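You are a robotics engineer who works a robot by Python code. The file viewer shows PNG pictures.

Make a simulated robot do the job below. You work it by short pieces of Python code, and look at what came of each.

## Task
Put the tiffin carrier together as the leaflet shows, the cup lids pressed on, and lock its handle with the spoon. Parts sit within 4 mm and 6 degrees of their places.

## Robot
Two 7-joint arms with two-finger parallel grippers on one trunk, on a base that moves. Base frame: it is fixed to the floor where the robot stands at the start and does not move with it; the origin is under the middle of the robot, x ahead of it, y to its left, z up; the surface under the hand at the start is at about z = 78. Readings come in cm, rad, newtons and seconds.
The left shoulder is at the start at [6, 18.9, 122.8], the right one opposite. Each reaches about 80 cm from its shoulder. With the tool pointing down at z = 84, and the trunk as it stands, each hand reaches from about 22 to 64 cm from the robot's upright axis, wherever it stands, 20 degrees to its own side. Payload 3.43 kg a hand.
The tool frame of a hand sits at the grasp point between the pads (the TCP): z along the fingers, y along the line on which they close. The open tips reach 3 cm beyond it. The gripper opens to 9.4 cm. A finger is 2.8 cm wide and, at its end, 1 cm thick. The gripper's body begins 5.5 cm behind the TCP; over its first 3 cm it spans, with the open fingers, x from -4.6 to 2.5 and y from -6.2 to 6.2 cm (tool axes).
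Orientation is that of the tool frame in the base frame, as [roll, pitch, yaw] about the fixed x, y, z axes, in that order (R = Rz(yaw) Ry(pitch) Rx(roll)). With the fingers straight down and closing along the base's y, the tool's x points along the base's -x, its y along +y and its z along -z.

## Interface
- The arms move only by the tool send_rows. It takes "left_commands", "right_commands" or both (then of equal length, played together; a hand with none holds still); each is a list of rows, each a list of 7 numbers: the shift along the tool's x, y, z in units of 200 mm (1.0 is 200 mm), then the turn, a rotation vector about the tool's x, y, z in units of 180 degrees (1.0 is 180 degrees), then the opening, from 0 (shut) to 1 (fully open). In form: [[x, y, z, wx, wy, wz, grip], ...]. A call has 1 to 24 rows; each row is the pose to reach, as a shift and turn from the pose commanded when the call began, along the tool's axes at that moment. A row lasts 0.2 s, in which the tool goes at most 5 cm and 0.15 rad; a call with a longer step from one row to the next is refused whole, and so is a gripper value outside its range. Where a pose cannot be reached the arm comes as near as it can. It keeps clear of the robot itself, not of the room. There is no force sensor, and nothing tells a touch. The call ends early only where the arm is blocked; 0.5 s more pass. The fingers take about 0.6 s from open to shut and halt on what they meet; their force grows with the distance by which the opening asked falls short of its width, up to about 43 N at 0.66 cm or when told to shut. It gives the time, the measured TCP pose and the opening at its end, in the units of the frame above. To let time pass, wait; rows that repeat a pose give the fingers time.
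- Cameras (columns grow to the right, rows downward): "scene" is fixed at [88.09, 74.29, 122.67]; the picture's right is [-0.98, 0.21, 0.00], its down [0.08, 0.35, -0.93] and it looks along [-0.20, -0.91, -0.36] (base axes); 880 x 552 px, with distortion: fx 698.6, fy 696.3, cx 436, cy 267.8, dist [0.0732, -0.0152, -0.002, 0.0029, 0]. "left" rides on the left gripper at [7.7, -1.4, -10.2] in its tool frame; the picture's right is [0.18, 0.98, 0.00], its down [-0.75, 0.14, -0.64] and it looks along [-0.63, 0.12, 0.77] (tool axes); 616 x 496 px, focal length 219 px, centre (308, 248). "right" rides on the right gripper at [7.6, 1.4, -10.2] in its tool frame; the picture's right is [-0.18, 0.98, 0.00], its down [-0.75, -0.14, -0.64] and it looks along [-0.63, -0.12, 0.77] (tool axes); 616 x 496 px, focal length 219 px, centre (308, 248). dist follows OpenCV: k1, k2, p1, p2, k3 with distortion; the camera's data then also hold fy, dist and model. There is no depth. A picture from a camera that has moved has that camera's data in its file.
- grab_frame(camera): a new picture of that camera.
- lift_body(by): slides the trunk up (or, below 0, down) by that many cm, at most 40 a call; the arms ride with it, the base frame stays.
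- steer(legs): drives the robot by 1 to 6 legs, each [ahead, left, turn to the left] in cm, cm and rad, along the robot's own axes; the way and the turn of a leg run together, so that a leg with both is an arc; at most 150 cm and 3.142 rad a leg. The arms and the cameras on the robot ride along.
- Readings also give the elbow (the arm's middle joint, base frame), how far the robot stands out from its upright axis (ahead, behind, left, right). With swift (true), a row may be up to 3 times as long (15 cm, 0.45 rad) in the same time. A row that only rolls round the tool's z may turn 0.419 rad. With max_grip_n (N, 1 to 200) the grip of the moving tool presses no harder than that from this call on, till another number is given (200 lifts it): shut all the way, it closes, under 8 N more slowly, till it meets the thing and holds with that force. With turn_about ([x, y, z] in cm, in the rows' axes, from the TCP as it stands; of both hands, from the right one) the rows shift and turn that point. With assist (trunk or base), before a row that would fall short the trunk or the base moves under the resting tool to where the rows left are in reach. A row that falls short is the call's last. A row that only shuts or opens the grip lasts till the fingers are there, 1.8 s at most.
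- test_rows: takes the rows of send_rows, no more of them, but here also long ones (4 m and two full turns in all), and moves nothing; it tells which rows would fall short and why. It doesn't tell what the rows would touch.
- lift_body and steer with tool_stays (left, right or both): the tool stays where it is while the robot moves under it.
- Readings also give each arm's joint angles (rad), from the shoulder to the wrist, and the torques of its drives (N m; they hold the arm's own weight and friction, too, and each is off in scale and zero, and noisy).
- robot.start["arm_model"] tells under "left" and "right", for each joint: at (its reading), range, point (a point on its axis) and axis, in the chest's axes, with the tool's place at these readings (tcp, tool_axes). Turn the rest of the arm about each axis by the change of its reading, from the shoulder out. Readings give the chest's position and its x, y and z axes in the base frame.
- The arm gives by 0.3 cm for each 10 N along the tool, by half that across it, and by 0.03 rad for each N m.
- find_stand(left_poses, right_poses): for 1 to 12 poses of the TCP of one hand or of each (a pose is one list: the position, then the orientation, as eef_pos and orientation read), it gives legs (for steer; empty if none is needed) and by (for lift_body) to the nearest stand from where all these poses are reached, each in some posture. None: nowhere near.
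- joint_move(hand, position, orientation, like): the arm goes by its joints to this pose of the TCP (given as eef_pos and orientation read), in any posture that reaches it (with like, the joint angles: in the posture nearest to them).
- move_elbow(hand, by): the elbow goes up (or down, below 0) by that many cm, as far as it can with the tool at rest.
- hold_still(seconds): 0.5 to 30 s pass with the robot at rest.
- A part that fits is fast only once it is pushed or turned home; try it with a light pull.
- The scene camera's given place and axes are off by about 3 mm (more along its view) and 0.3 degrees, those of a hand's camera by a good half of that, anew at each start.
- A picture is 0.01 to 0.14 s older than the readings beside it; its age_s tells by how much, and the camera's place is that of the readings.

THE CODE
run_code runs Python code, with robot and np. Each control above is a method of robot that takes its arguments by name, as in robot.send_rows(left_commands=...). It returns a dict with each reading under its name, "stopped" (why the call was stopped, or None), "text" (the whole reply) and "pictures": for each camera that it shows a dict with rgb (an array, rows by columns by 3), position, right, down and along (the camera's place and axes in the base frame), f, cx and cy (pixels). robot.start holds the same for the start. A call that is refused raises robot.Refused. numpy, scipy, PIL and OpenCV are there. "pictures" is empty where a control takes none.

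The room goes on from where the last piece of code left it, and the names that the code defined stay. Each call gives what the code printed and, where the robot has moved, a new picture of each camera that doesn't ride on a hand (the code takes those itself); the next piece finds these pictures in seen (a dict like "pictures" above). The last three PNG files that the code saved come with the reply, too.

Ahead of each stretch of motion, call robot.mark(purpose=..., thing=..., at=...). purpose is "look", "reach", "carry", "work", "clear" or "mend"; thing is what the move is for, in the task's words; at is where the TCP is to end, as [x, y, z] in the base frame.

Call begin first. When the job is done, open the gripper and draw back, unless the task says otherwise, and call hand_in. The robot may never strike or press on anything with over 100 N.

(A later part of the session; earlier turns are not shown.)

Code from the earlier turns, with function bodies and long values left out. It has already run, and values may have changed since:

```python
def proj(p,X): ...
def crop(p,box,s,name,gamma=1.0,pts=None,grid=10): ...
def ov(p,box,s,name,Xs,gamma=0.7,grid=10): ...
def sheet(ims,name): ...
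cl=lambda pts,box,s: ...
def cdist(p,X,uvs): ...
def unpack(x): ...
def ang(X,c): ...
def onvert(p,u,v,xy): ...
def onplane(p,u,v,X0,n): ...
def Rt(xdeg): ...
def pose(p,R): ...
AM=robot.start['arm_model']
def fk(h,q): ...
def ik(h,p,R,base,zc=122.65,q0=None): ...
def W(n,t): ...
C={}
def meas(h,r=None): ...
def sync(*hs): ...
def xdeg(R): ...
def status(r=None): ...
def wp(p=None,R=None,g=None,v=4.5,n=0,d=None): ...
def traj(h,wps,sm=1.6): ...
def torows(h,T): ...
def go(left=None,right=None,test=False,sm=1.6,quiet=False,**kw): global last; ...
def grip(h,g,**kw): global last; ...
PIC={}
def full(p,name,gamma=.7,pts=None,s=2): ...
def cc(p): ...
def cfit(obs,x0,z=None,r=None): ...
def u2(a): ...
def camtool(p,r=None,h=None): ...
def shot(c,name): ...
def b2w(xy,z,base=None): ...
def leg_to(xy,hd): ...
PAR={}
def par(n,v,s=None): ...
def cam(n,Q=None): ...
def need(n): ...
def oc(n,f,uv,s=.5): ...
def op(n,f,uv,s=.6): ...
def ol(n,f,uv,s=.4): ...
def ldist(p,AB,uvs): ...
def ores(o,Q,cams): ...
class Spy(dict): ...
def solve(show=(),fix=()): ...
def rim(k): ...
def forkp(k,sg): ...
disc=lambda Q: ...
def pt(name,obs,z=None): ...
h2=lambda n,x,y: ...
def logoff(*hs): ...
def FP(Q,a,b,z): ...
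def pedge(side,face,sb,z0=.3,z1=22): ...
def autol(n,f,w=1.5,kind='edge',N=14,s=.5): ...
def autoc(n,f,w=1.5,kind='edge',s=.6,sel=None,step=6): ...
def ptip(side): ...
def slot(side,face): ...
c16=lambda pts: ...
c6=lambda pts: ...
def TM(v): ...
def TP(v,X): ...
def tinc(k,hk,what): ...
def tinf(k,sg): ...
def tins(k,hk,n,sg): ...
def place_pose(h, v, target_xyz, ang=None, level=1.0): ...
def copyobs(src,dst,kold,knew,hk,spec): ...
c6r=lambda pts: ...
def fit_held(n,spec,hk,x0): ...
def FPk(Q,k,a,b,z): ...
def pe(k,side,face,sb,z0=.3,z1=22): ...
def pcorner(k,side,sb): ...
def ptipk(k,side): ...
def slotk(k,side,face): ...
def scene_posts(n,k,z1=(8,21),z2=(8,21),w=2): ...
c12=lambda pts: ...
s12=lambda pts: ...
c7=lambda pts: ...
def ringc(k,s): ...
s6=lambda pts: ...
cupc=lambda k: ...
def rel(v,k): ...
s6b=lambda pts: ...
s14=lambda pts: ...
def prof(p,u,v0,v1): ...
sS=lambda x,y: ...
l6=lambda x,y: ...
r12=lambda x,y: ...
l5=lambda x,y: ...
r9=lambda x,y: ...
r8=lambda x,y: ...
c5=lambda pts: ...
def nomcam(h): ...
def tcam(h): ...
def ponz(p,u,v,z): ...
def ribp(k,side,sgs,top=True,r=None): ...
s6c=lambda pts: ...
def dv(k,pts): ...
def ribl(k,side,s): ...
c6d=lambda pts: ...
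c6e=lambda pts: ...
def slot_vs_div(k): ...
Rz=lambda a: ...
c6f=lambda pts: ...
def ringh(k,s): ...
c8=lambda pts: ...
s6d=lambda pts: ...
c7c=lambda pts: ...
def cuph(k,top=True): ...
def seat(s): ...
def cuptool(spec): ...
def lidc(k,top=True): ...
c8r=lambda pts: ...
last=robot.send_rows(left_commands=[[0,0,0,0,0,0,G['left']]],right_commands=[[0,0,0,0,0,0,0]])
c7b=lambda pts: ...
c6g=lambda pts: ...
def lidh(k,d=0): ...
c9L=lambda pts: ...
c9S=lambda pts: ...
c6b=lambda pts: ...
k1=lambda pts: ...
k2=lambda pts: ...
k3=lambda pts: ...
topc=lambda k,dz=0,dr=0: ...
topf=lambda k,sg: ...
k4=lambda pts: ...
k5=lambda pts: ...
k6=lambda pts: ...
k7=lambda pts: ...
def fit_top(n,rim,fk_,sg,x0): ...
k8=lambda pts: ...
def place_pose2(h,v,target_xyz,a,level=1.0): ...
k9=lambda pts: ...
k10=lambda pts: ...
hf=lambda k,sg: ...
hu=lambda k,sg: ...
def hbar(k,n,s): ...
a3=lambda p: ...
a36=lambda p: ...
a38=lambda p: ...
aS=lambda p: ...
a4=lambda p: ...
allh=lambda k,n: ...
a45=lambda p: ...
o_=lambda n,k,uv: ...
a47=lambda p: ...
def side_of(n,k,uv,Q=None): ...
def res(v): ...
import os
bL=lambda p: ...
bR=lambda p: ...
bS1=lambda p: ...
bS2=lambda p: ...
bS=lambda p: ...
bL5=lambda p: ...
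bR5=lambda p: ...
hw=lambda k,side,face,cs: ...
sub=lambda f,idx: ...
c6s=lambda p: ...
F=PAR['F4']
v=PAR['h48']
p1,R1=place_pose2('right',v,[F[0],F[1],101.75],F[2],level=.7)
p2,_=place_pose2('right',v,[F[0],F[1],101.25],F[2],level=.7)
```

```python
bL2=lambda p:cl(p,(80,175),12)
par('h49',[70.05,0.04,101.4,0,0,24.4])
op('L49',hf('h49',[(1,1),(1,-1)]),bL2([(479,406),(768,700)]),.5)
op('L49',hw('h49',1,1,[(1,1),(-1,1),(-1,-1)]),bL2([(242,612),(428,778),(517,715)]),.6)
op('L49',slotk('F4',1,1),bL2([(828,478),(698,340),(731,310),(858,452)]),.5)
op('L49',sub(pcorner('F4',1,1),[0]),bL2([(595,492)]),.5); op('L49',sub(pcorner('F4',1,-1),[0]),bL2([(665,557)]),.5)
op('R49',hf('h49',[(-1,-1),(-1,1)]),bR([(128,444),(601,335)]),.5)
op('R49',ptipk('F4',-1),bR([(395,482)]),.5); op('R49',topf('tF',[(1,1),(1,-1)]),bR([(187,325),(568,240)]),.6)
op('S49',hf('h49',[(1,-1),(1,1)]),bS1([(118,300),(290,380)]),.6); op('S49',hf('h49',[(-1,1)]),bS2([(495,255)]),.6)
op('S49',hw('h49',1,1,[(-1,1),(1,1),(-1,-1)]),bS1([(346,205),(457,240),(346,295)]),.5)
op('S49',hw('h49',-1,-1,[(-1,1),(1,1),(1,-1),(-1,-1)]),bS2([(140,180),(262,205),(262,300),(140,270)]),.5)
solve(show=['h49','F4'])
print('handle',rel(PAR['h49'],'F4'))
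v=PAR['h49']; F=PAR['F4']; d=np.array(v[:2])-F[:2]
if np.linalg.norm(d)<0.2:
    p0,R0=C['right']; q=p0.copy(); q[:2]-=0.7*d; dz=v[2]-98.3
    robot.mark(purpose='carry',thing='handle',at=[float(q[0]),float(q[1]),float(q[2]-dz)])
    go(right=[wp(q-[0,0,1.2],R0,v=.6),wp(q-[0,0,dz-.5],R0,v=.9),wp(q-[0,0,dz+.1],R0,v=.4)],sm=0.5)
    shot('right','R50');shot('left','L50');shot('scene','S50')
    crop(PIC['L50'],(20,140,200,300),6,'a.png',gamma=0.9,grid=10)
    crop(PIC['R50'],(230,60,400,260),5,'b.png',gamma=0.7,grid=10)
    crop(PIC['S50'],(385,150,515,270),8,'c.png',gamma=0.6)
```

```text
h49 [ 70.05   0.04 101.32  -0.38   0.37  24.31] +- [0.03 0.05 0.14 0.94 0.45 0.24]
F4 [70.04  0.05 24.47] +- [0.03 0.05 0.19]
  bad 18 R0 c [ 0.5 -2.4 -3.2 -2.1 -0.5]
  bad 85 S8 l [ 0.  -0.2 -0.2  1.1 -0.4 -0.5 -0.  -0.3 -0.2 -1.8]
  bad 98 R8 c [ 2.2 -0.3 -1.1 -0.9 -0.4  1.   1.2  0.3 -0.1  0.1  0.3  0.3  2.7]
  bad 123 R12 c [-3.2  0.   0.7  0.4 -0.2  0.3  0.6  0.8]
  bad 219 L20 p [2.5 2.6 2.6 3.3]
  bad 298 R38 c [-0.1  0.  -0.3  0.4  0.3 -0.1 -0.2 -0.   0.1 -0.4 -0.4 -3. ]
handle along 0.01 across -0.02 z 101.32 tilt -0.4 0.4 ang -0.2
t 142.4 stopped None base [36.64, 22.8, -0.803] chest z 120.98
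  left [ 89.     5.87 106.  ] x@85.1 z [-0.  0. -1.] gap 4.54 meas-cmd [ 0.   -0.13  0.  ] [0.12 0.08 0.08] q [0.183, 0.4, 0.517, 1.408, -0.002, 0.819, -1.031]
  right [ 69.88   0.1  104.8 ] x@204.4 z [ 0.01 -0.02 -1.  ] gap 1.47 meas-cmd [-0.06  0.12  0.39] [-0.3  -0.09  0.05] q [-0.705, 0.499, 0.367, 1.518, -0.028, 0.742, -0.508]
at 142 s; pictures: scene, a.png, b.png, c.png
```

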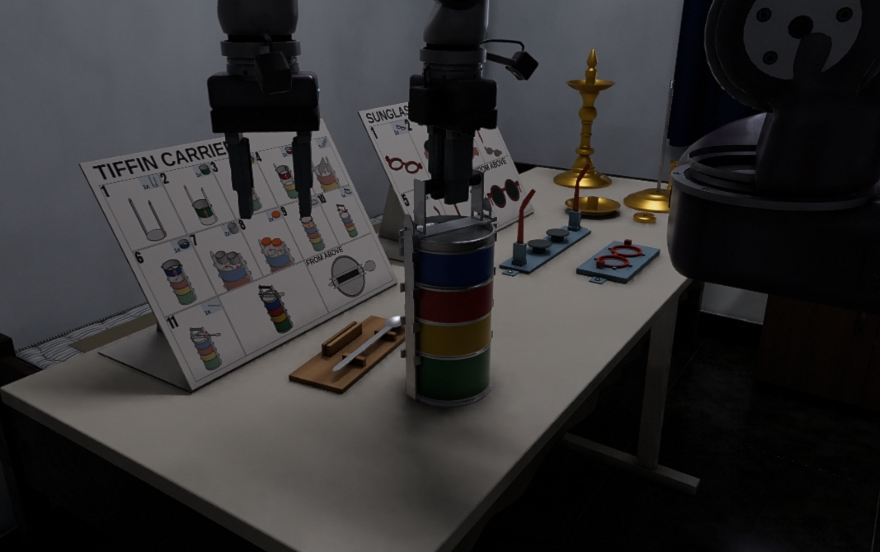

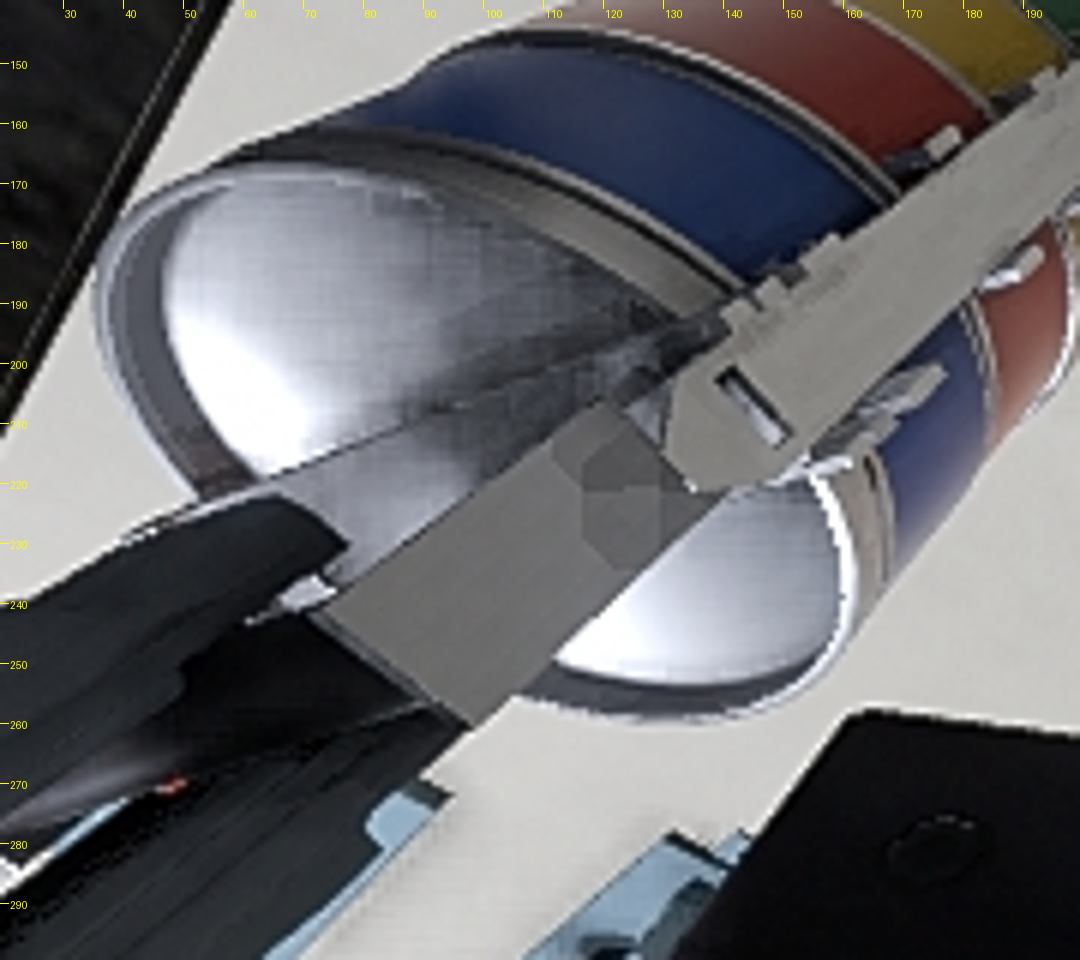

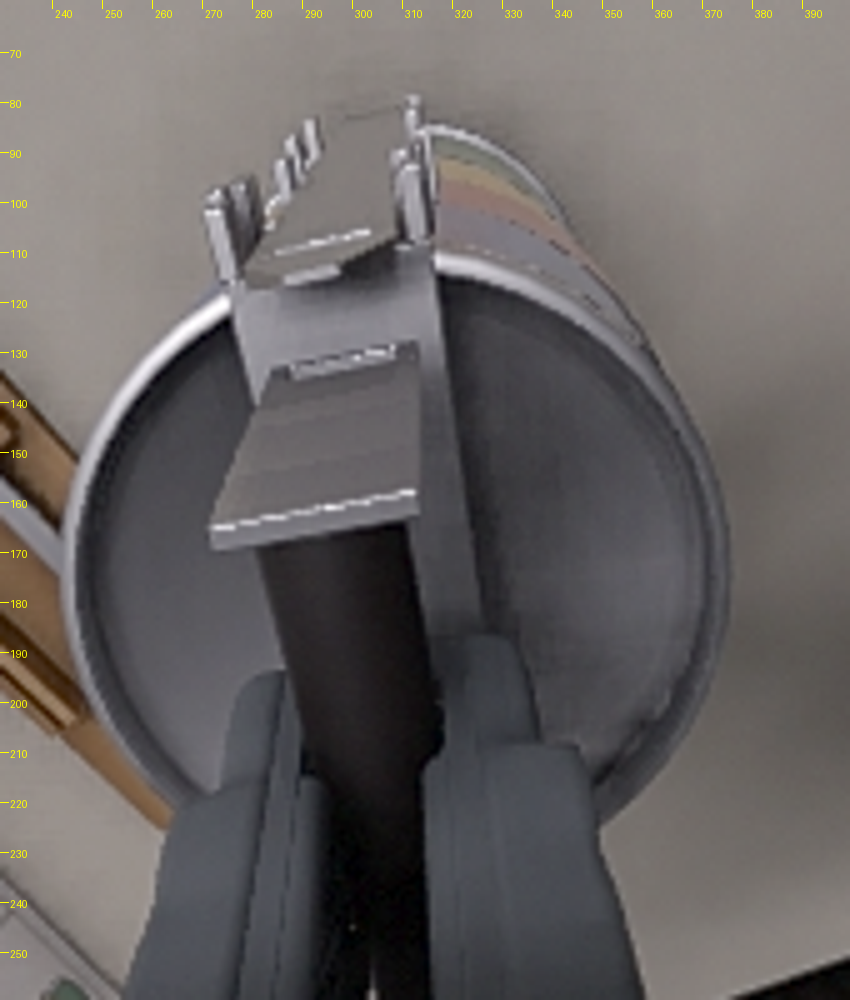

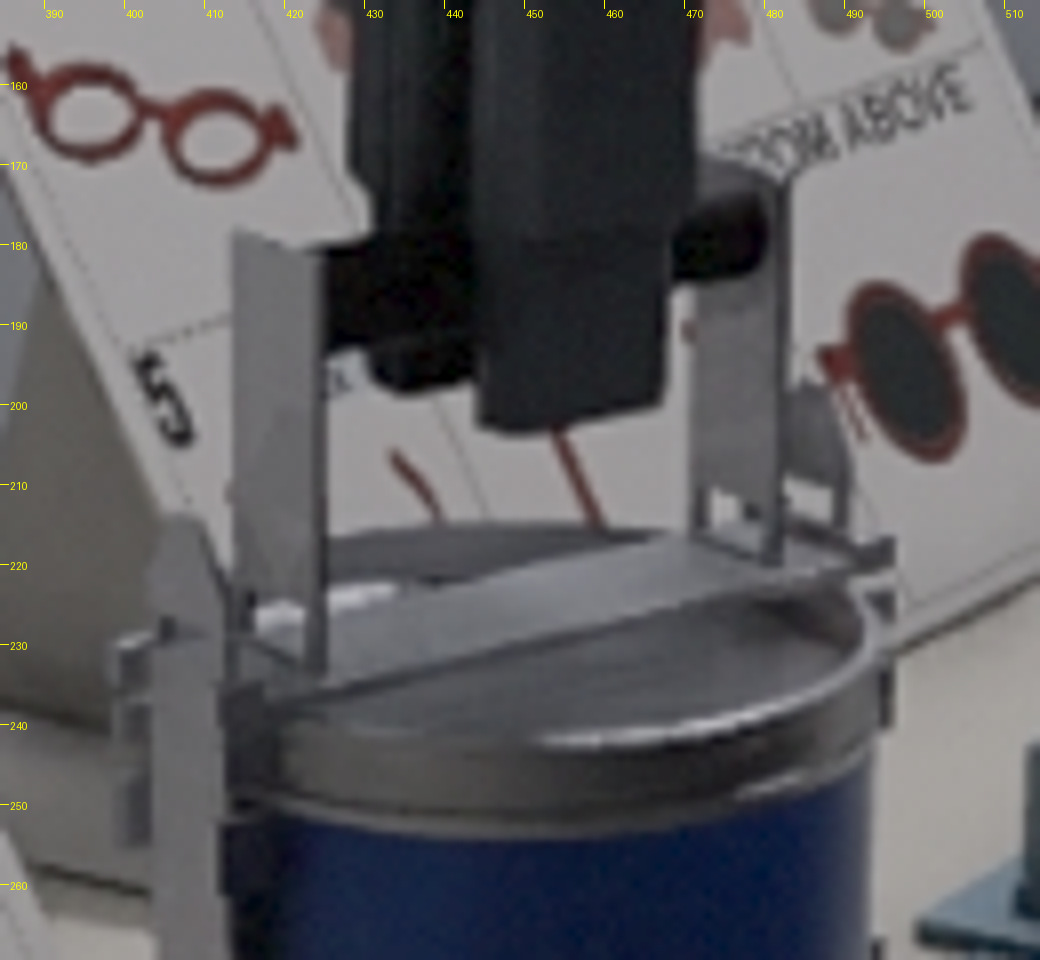

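```python
B=np.array([75.5,-13.2,80.3])
for n in PIC:
    p=cam(n); uv=proj(p,[B,PAR['sTip']]); d=np.linalg.norm(p['position']-B); ok=(B-p['position'])@p['along']>0
    if ok and n[0]!='S' and 0<uv[0,0]<616 and 0<uv[0,1]<300: print(n,np.round(p['position'],0),uv.round(0).tolist(),round(d))
crop(PIC['S'],(320,300,420,385),11,'c.png',gamma=0.65)
```

```text
L1 [ 31.  -8. 118.] [[257.0, 282.0], [293.0, 305.0]] 58
L0 [ 38.  16. 118.] [[146.0, 247.0], [201.0, 278.0]] 61
R0 [ 32. -49. 109.] [[519.0, 292.0], [553.0, 309.0]] 63
L5 [ 74.   8. 119.] [[417.0, 154.0], [421.0, 50.0]] 45
L6 [ 73.   9. 114.] [[425.0, 174.0], [440.0, 60.0]] 40
L7 [73.  9. 95.] [[518.0, 254.0], [622.0, 50.0]] 27
R8 [ 60.   2. 117.] [[186.0, 148.0], [248.0, 211.0]] 42
L8 [ 92.  17. 111.] [[296.0, 277.0], [313.0, 223.0]] 46
R9 [60.  2. 99.] [[101.0, 208.0], [218.0, 284.0]] 28
R12 [ 61.  -4. 117.] [[176.0, 73.0], [205.0, 174.0]] 41
R13 [ 61.  -4. 103.] [[102.0, 85.0], [167.0, 221.0]] 29
L14 [86. -6. 94.] [[240.0, 246.0], [240.0, 7.0]] 19
L15 [ 66.   6. 109.] [[291.0, 236.0], [374.0, 214.0]] 36
L16 [ 66.   6. 108.] [[287.0, 241.0], [374.0, 219.0]] 35
L17 [ 66.   6. 107.] [[287.0, 245.0], [376.0, 225.0]] 34
L18 [ 66.   6. 104.] [[284.0, 254.0], [378.0, 233.0]] 32
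L20 [ 62.   0. 117.] [[169.0, 97.0], [221.0, 186.0]] 41
L21 [ 62.   0. 108.] [[129.0, 116.0], [204.0, 218.0]] 33
L24 [ 65.  -4. 109.] [[183.0, 101.0], [241.0, 205.0]] 32
L25 [ 65.  -4. 108.] [[176.0, 105.0], [238.0, 212.0]] 31
L27 [ 62.  -5. 110.] [[190.0, 131.0], [242.0, 222.0]] 33
L28 [ 62.  -5. 108.] [[182.0, 133.0], [239.0, 227.0]] 31
R30 [ 64.  -1. 110.] [[196.0, 151.0], [270.0, 221.0]] 34
L30 [ 88.  13. 116.] [[230.0, 229.0], [273.0, 182.0]] 46
R31 [ 64.  -1. 109.] [[191.0, 153.0], [268.0, 225.0]] 33
L31 [ 88.  13. 116.] [[231.0, 230.0], [274.0, 183.0]] 46
R32 [ 64.  -1. 109.] [[195.0, 151.0], [270.0, 222.0]] 33
L32 [ 88.  13. 116.] [[230.0, 230.0], [274.0, 183.0]] 46
R33 [ 64.  -1. 109.] [[191.0, 152.0], [268.0, 225.0]] 33
L34 [ 88.  13. 116.] [[230.0, 230.0], [274.0, 183.0]] 46
R35 [ 61.  -3. 110.] [[208.0, 175.0], [276.0, 237.0]] 34
L35 [ 88.  13. 116.] [[230.0, 229.0], [274.0, 182.0]] 46
R36 [ 61.  -3. 109.] [[204.0, 177.0], [274.0, 240.0]] 34
L36 [ 88.  13. 116.] [[231.0, 229.0], [275.0, 182.0]] 46
R37 [ 61.  -3. 109.] [[205.0, 175.0], [274.0, 238.0]] 34
L37 [ 88.  13. 116.] [[230.0, 229.0], [273.0, 182.0]] 47
R38 [ 61.  -3. 116.] [[221.0, 158.0], [279.0, 216.0]] 40
L38 [ 89.  13. 116.] [[230.0, 229.0], [273.0, 182.0]] 47
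L39 [ 88.  13. 116.] [[230.0, 229.0], [274.0, 181.0]] 46
R42 [ 61.   3. 115.] [[184.0, 156.0], [251.0, 216.0]] 41
L42 [ 88.  13. 116.] [[230.0, 229.0], [274.0, 182.0]] 47
R43 [ 61.   3. 111.] [[170.0, 167.0], [245.0, 230.0]] 37
L43 [ 88.  13. 116.] [[230.0, 230.0], [273.0, 183.0]] 47
R44 [ 61.   3. 116.] [[186.0, 156.0], [251.0, 215.0]] 42
L44 [ 89.  13. 116.] [[230.0, 230.0], [273.0, 183.0]] 47
R45 [ 61. -32.  99.] [[401.0, 277.0], [419.0, 327.0]] 30
L45 [ 88.  13. 116.] [[230.0, 229.0], [273.0, 182.0]] 46
R47 [ 61. -31. 103.] [[385.0, 252.0], [405.0, 303.0]] 33
R48 [ 63.  -2. 118.] [[219.0, 137.0], [277.0, 199.0]] 41
L48 [ 88.  13. 116.] [[230.0, 229.0], [273.0, 182.0]] 47
R49 [ 63.  -2. 118.] [[222.0, 142.0], [279.0, 203.0]] 41
L49 [ 89.  13. 116.] [[230.0, 229.0], [273.0, 182.0]] 47
R50 [ 62.  -2. 115.] [[217.0, 148.0], [278.0, 211.0]] 39
L50 [ 88.  13. 116.] [[230.0, 229.0], [274.0, 182.0]] 47
at 142 s; pictures: c.png
```

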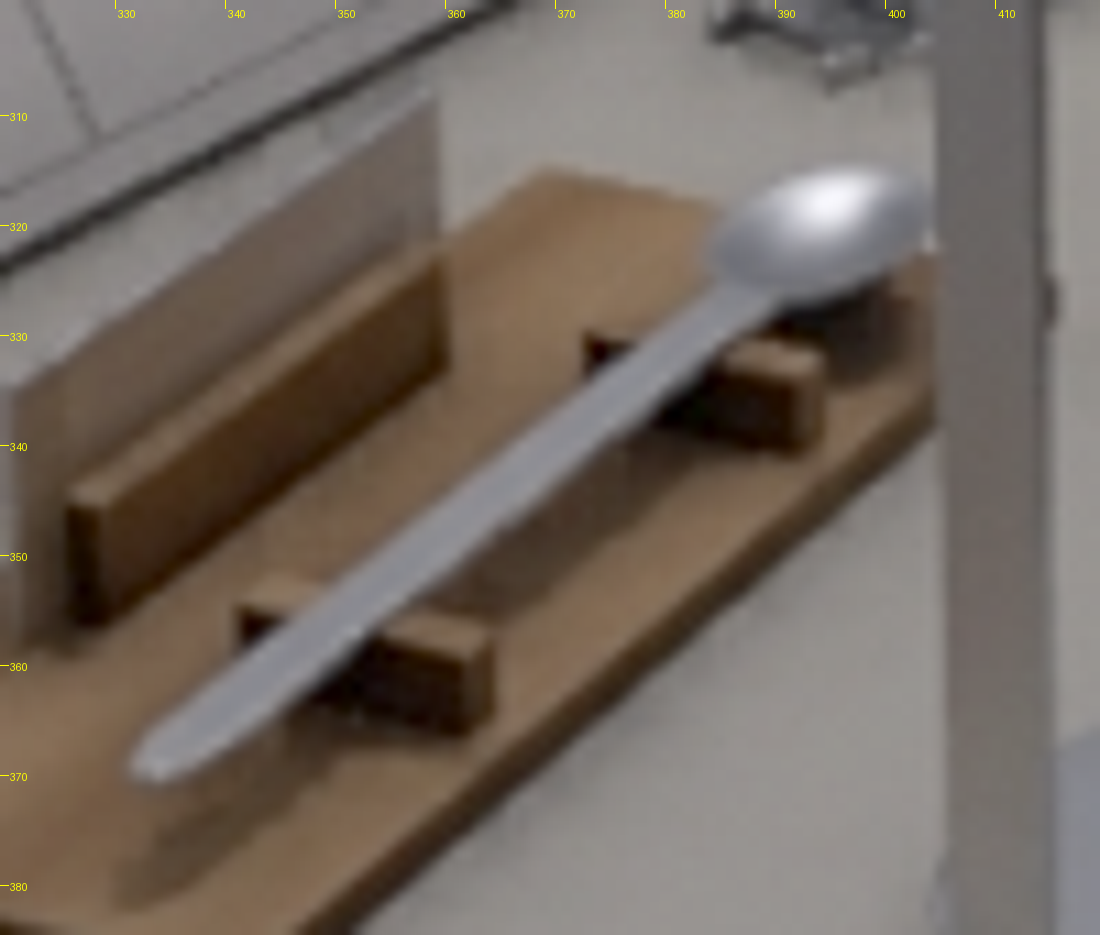

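```python
crop(PIC['R13'],(40,20,200,240),5,'a.png',gamma=0.7)
crop(PIC['L21'],(70,55,230,235),6,'b.png',gamma=0.9)
crop(PIC['R9'],(40,150,200,290),7,'c.png',gamma=0.7)
```

```text
at 142 s; pictures: a.png, b.png, c.png
```

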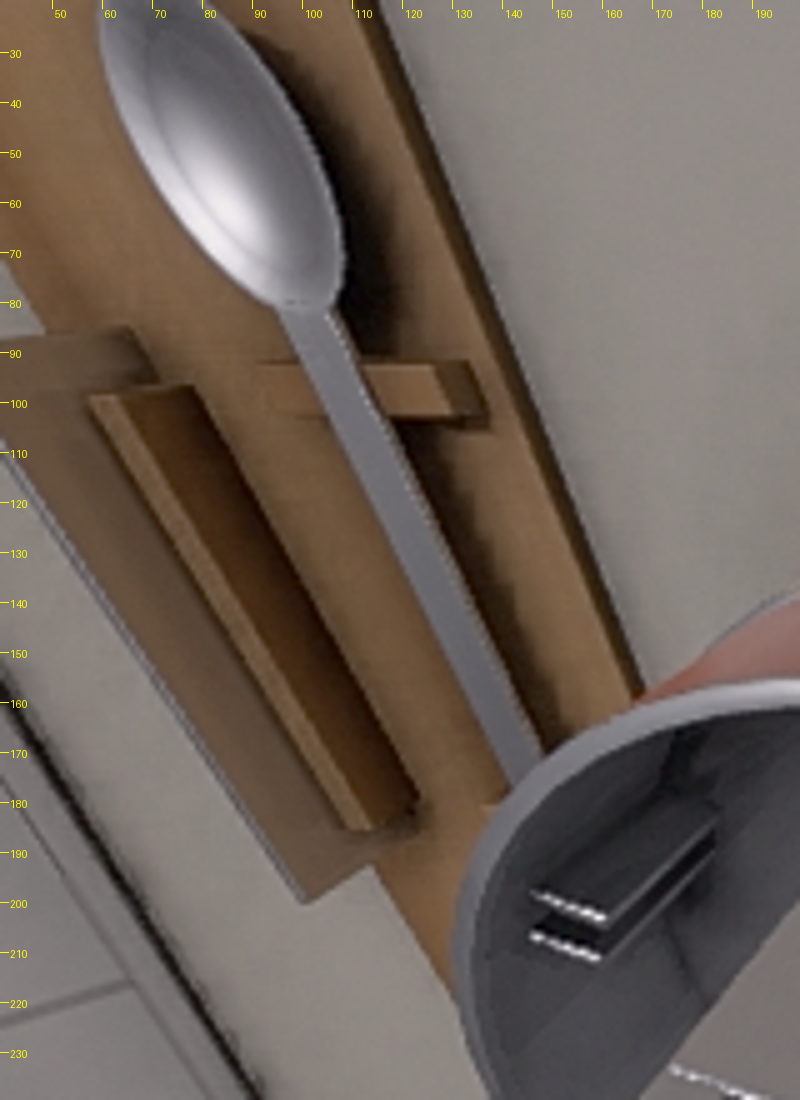

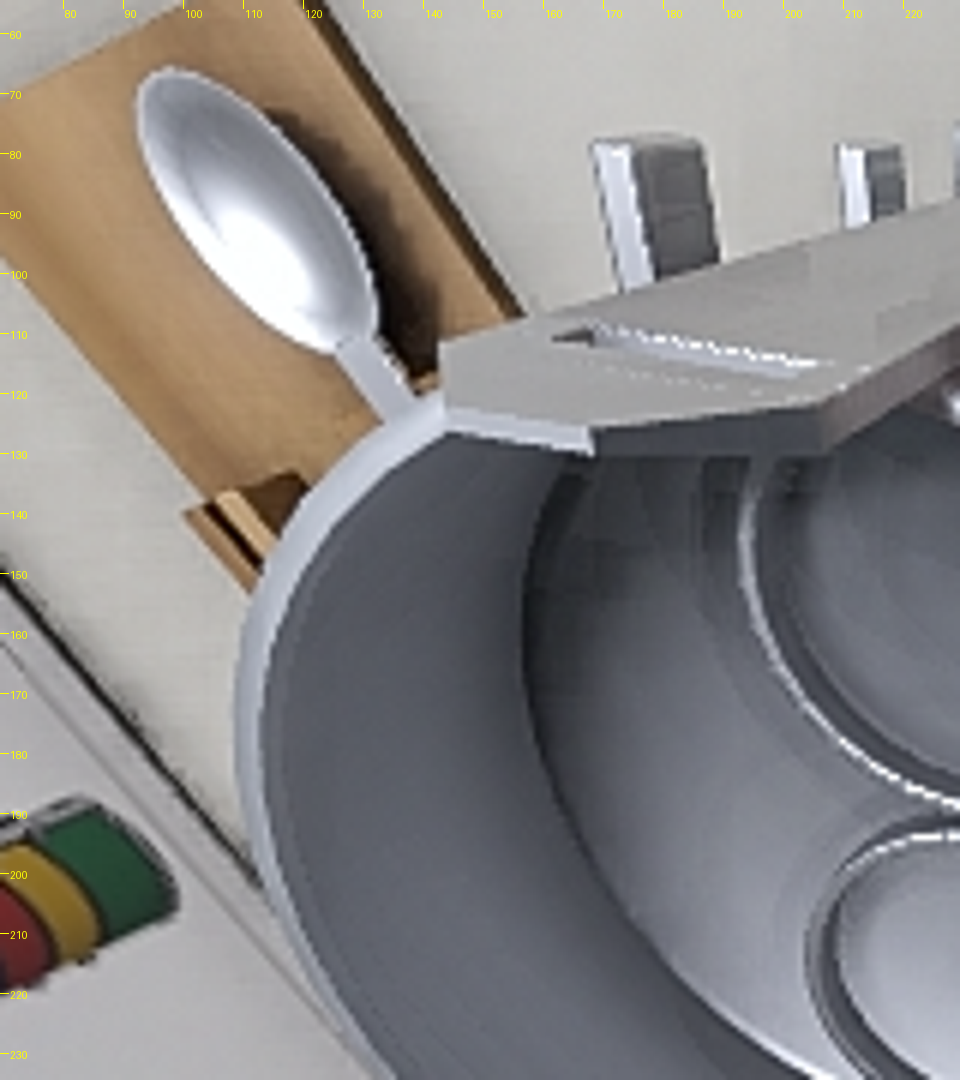

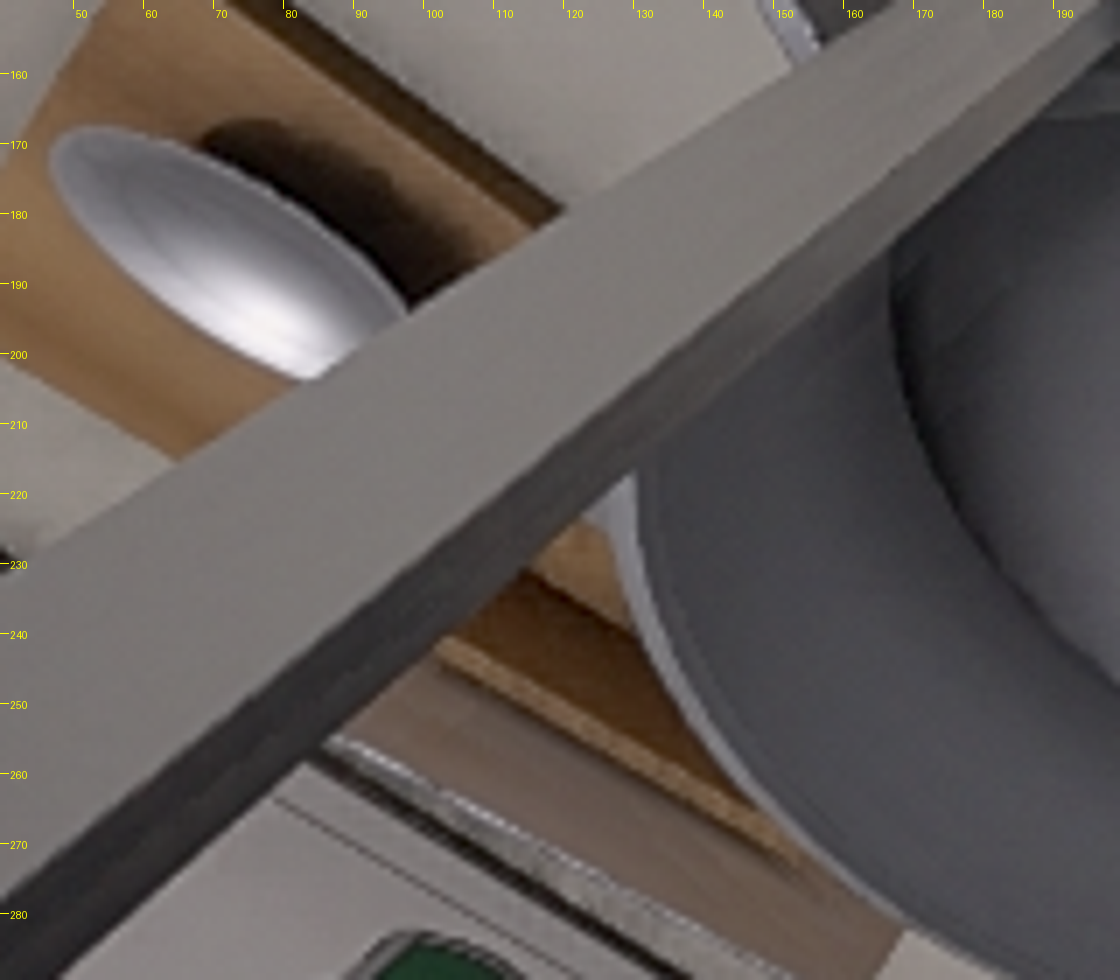

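```python
crop(PIC['L5'],(395,35,445,150),9,'a.png',gamma=1.3)
crop(PIC['L14'],(200,0,290,300),3.5,'b.png',gamma=1.0)
crop(PIC['R47'],(355,215,415,280),14,'c.png',gamma=0.7)
par('sp',[74.2,-14.8,80.0,0,0,51],[50,50,50,.01,.01,100]); par('sdim',[2.0,1.35,.4,.45,.12,15.5,0.],[1,1,.5,.3,.05,3,.15])
def bowl(k,n):
    def f(Q):
        o,R=TM(Q[k]); s=Q['sdim'][:3]; o=o+R[:,2]*Q['sdim'][6]; c=(R.T@(np.array(PIC[n]['position'])-o))/s; D=np.linalg.norm(c); w=c/D
        e1=np.cross(w,[0.3,.2,1]); e1/=np.linalg.norm(e1); e2=np.cross(w,e1); t=np.linspace(0,2*np.pi,240,endpoint=False)[:,None]
        return o+((w/D+np.sqrt(1-1/D**2)*(np.cos(t)*e1+np.sin(t)*e2))*s)@R.T
    return f
she=lambda k,b,c,a0=2.5,a1=13:(lambda Q:TP(Q[k],[[a0,b*Q['sdim'][3],c*Q['sdim'][4]],[a1,b*Q['sdim'][3],c*Q['sdim'][4]]]))
stip=lambda k,c=1:(lambda Q:TP(Q[k],[[Q['sdim'][5],0,c*Q['sdim'][4]]]))
oc('R13',bowl('sp','R13'),cl([(99,40),(115,110),(160,195),(220,265),(270,300),(338,290),(345,230),(322,150),(280,80),(230,20)],(40,20),5),.5)
oc('L21',bowl('sp','L21'),cl([(137,115),(145,80),(175,67),(230,85),(300,150),(355,225),(379,300),(310,349),(250,312),(190,245),(152,180)],(70,55),6),.5)
oc('R9',bowl('sp','R9'),cl([(48,165),(65,133),(110,124),(190,145),(280,195),(360,255),(400,297),(290,377),(200,330),(110,260),(65,205)],(40,150),7),.5)
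oc('S',bowl('sp','S'),cl([(700,252),(725,208),(780,178),(850,165),(905,172),(932,205),(900,260),(840,292),(795,303)],(320,300),11),.5)
ol('R13',she('sp',-1,1),cl([(285,330),(400,560),(505,770)],(40,20),5),.5); ol('R13',she('sp',1,-1),cl([(345,335),(445,535),(540,735)],(40,20),5),.7)
ol('S',she('sp',-1,1),cl([(700,297),(500,450),(250,645)],(320,300),11),.5); ol('S',she('sp',1,-1),cl([(735,340),(540,503),(290,690)],(320,300),11),.5)
op('S',stip('sp',0),cl([(148,772)],(320,300),11),.7)
solve(show=['sp','sdim']); print(stip('sp')(PAR),PAR['sTip'])
```

```text
sp [ 74.28 -15.1   79.92   0.    -0.    51.79] +- [0.05 0.06 0.14 0.01 0.01 0.35]
sdim [ 2.03  1.44  0.27  0.43  0.11 15.68  0.04] +- [0.03 0.02 0.12 0.05 0.05 0.17 0.05]
  bad 18 R0 c [ 0.5 -2.4 -3.2 -2.1 -0.5]
  bad 98 R8 c [ 2.2 -0.3 -1.1 -0.9 -0.4  1.   1.2  0.3 -0.1  0.1  0.3  0.3  2.7]
  bad 123 R12 c [-3.2  0.   0.7  0.4 -0.2  0.3  0.6  0.8]
  bad 219 L20 p [2.5 2.6 2.6 3.3]
  bad 298 R38 c [-0.1  0.  -0.3  0.4  0.3 -0.1 -0.2 -0.   0.1 -0.4 -0.4 -3. ]
[[83.98 -2.78 80.03]] [84.06 -2.62 80.05]
at 142 s; pictures: a.png, b.png, c.png
```

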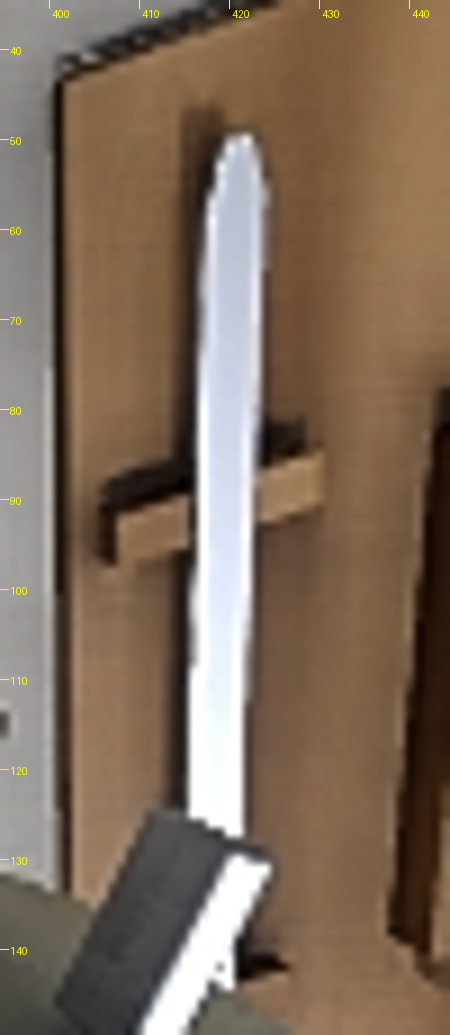

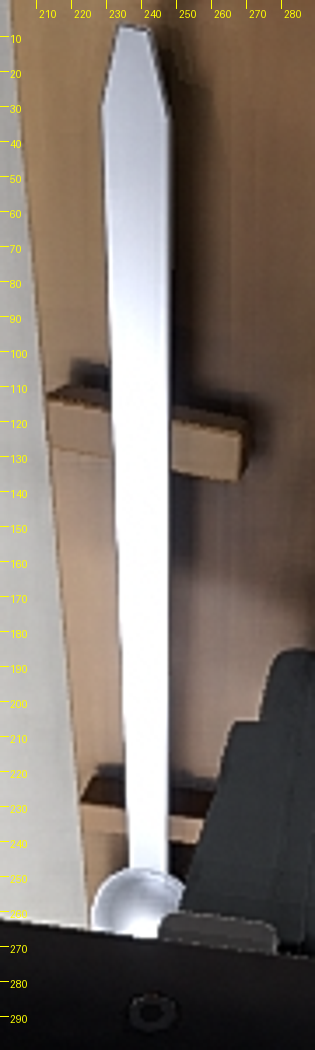

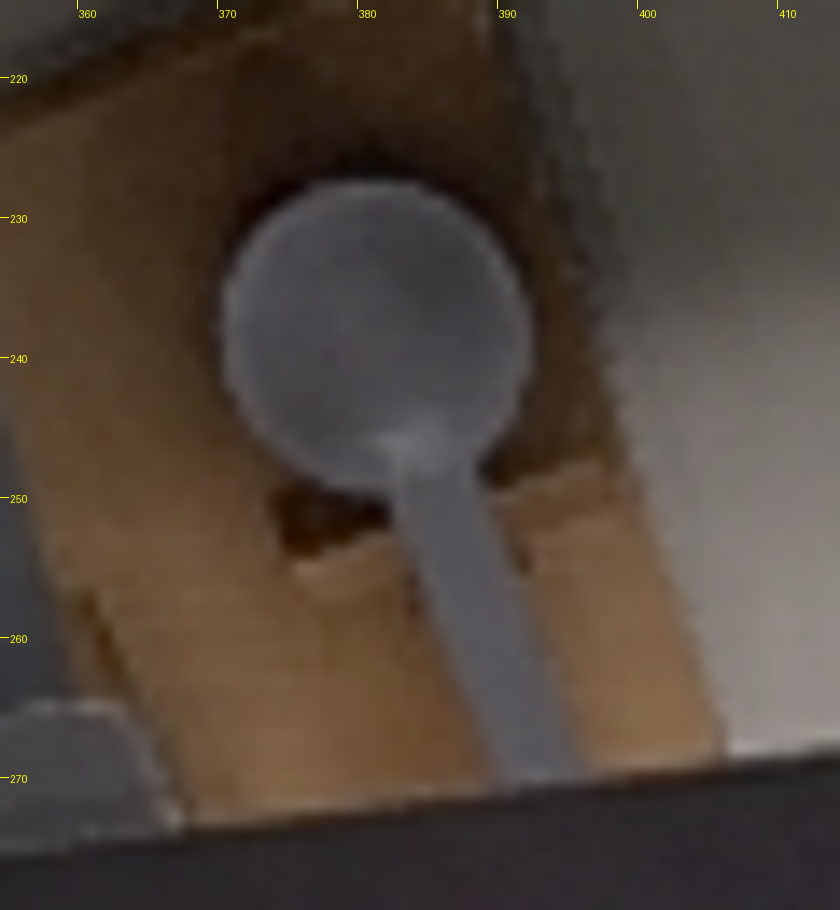

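```python
crop(PIC['L3'],(492,58,616,180),9,'a.png',gamma=1.2)
crop(PIC['R47'],(225,190,285,285),11,'b.png',gamma=0.8)
print(np.array(AM['right']['range']).round(2))
F=PAR['F4']
pts=np.array([FPk(PAR,'F4',a,0,21.41) for a in(-22,-18,-14,-10,-6.5,0,5.6,7.2)])
print(proj(cam('L50'),pts).round(0)); print(proj(cam('S50'),pts).round(0))
```

```text
[[-2.25  2.25]
 [-0.31  2.71]
 [-0.45  1.66]
 [ 0.03  2.57]
 [-2.86  2.86]
 [-2.01  0.96]
 [-3.    3.  ]]
[[-48. 276.]
 [-26. 268.]
 [ -2. 260.]
 [ 23. 251.]
 [ 47. 242.]
 [ 97. 224.]
 [145. 207.]
 [159. 202.]]
[[580. 190.]
 [559. 195.]
 [536. 200.]
 [513. 205.]
 [491. 210.]
 [449. 220.]
 [408. 229.]
 [396. 232.]]
at 142 s; pictures: a.png, b.png
```

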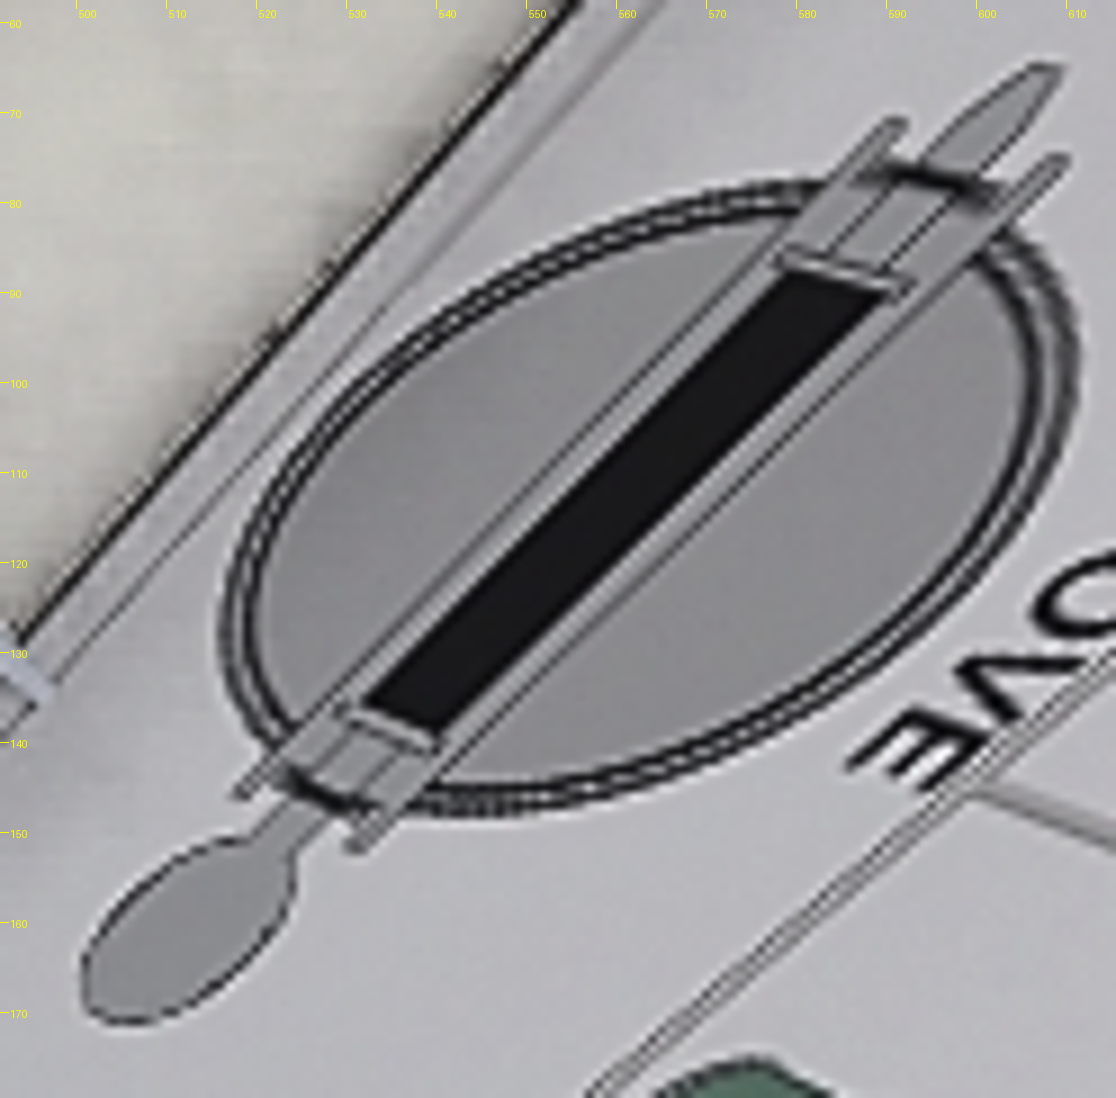

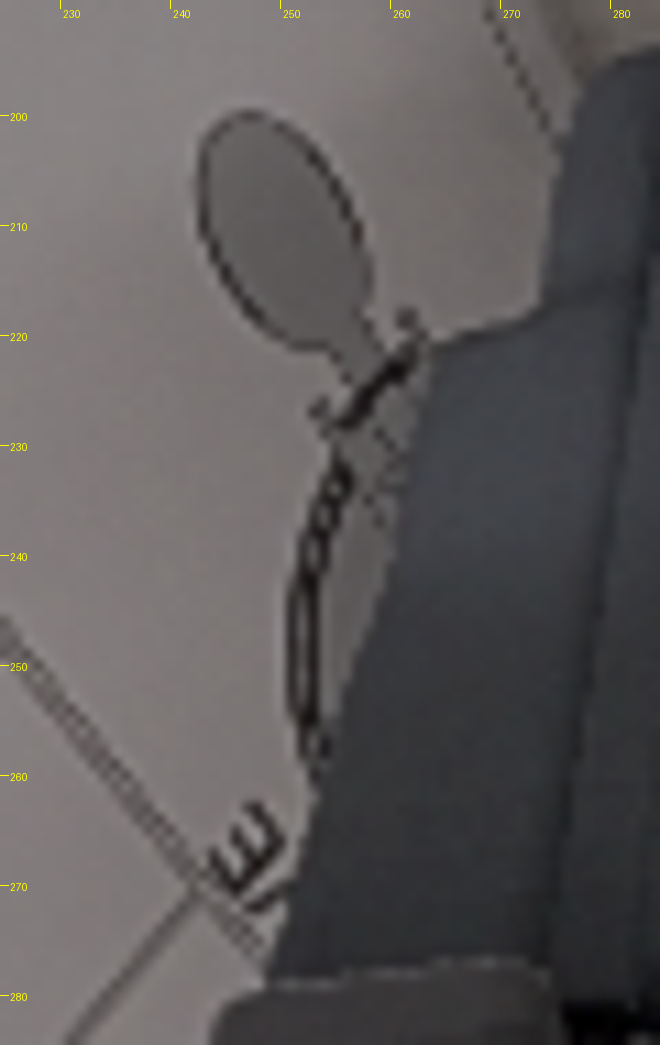

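```python
import cv2
src=np.array([(900,120),(1063,157),(238,796),(355,850),(778,256),(912,288),(337,708),(437,748)],float)
dst=np.array([(6.1,1.2),(6.1,-1.2),(-6.1,1.2),(-6.1,-1.2),(4.13,.98),(4.13,-.98),(-4.13,.98),(-4.13,-.98)],float)
H,_=cv2.findHomography(src,dst); T_=lambda p:cv2.perspectiveTransform(np.array([p],float),H)[0].round(2)
print(T_(src)); print('tip,bowl end,neck,posts,bowl sides',T_([(1052,67),(97,1012),(272,843),(940,180),(315,797),(150,875),(240,965)]))
print('ring',T_([(222,630),(1078,350),(600,222),(760,735)]))
sp=PAR['sp']; gS=np.array([sp[0],sp[1],sp[2]+2.0]); RS=Rt(sp[5]+180)
p0,R0=C['right']
go(right=[wp(p0+[0,0,4.5],R0),wp([72,-12,108],Rt(225)),wp(gS+[0,0,12],RS),wp(gS,RS)],test=True)
b=last['robot x, y, heading']; q=last['right_joint angles']
for P_,a in ((gS,sp[5]+180),(FPk(PAR,'F4',-22.5,0,23.4),204.4),(FPk(PAR,'F4',-15,0,23.4),204.4),(FPk(PAR,'F4',-8.5,0,23.4),204.4)):
    qq,e,el=ik('right',P_,Rt(a),b,120.9,q); print(P_.round(1),qq.round(2),round(e,2),el.round(0))
```

```text
[[ 6.14  1.15]
 [ 6.11 -1.18]
 [-6.1   1.19]
 [-6.12 -1.25]
 [ 4.09  1.01]
 [ 4.11 -0.99]
 [-4.13  1.  ]
 [-4.1  -0.94]]
tip,bowl end,neck,posts,bowl sides [[  7.14  -0.03]
 [-10.63   0.11]
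 [ -6.58   0.02]
 [  5.51  -0.04]
 [ -5.59   0.06]
 [ -7.98   1.36]
 [ -8.7   -1.3 ]]
ring [[-3.66  3.84]
 [ 3.88 -3.56]
 [ 3.94  3.79]
 [-2.17 -4.74]]
11 rows: every row is in reach
[ 74.3 -15.1  81.9] [-0.39  1.36  0.21  0.88  0.    0.7  -1.32] 0.0 [[ 27.   6. 111.]
 [ 27.   6. 121.]
 [ 41.  -1. 124.]
 [ 56.  -7. 121.]
 [ 63. -10. 117.]
 [ 74. -15. 102.]
 [ 74. -15.  95.]]
[ 49.5  -9.3 101.3] [-0.22  0.12  0.6   2.09  0.    0.32 -1.02] 0.0 [[ 27.   6. 111.]
 [ 27.   6. 121.]
 [ 29.   5. 137.]
 [ 40.  -3. 146.]
 [ 45.  -6. 139.]
 [ 50.  -9. 122.]
 [ 50.  -9. 115.]]
[ 56.4  -6.2 101.3] [-0.42  0.23  0.56  1.93  0.    0.42 -0.81] 0.0 [[ 27.   6. 111.]
 [ 27.   6. 121.]
 [ 31.   4. 136.]
 [ 43.  -1. 145.]
 [ 49.  -3. 139.]
 [ 56.  -6. 122.]
 [ 56.  -6. 115.]]
[ 62.3  -3.5 101.3] [-0.55  0.36  0.5   1.76  0.    0.52 -0.68] 0.0 [[ 27.   6. 111.]
 [ 27.   6. 121.]
 [ 33.   4. 136.]
 [ 46.   1. 144.]
 [ 53.  -1. 138.]
 [ 62.  -3. 122.]
 [ 62.  -3. 115.]]
at 142 s; pictures: scene
```

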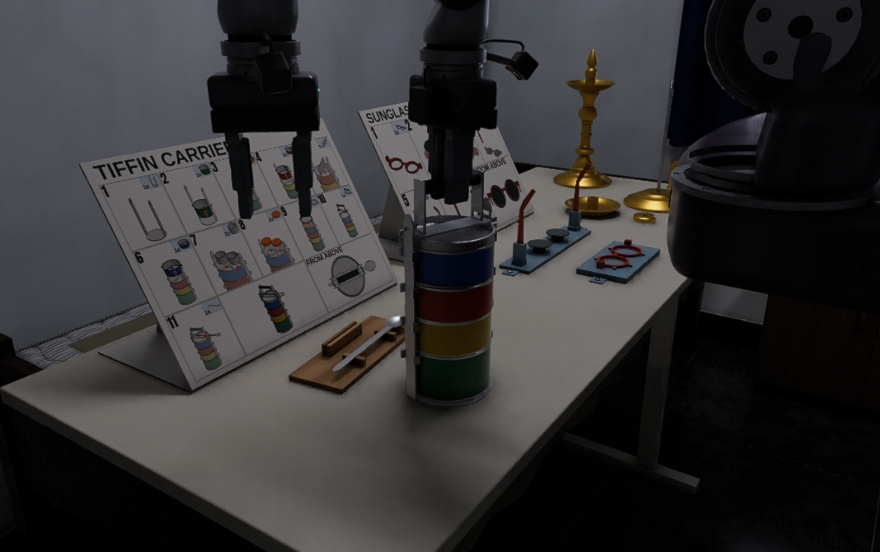

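```python
p0,R0=C['right']
robot.mark(purpose='clear',thing='handle',at=[float(p0[0]),float(p0[1]),108.8])
go(right=[wp(p0+[0,0,0.3],R0,n=1)],sm=0.1,quiet=True)
grip('right',3.6)
go(right=[wp(p0+[0,0,4.5],R0,v=2.2)],sm=0.5,quiet=True)
shot('right','R51');shot('left','L51');shot('scene','S51')
robot.mark(purpose='reach',thing='spoon',at=[float(x) for x in gS])
go(right=[wp([72.5,-9.5,108.8],Rt(221),g=4.2),wp([74.3,-15.1,102],RS,g=4.6),wp(gS+[0.05,0,9],RS),wp(gS+[0.05,0,4.0],RS,v=2.5)])
shot('right','R52');shot('left','L52');shot('scene','S52')
alls=lambda k,n:[bowl(k,n)(PAR)[::6],np.linspace(*she(k,1,1)(PAR),25),np.linspace(*she(k,-1,1)(PAR),25),stip(k)(PAR)]
ov(cam('R52'),(240,120,390,300),6,'a.png',alls('sp','R52'),gamma=.7)
crop(PIC['L52'],(20,140,200,300),6,'b.png',gamma=0.9,grid=10)
crop(PIC['S52'],(385,150,515,270),8,'c.png',gamma=0.6)
```

```text
right gap 3.59 None
t 147.1 stopped None base [36.64, 22.8, -0.803] chest z 120.99
  left [ 89.01   5.79 105.98] x@85.1 z [-0.  0. -1.] gap 4.54 meas-cmd [ 0.01 -0.21 -0.02] [0.12 0.08 0.08] q [0.185, 0.396, 0.517, 1.412, -0.002, 0.817, -1.031]
  right [ 74.4  -15.05  86.05] x@231.8 z [-0. -0. -1.] gap 4.64 meas-cmd [0.07 0.05 0.13] [-0.12  0.21  0.04] q [-0.412, 1.208, 0.278, 0.93, -0.002, 0.728, -1.302]
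at 147 s; pictures: scene, a.png, b.png, c.png
```

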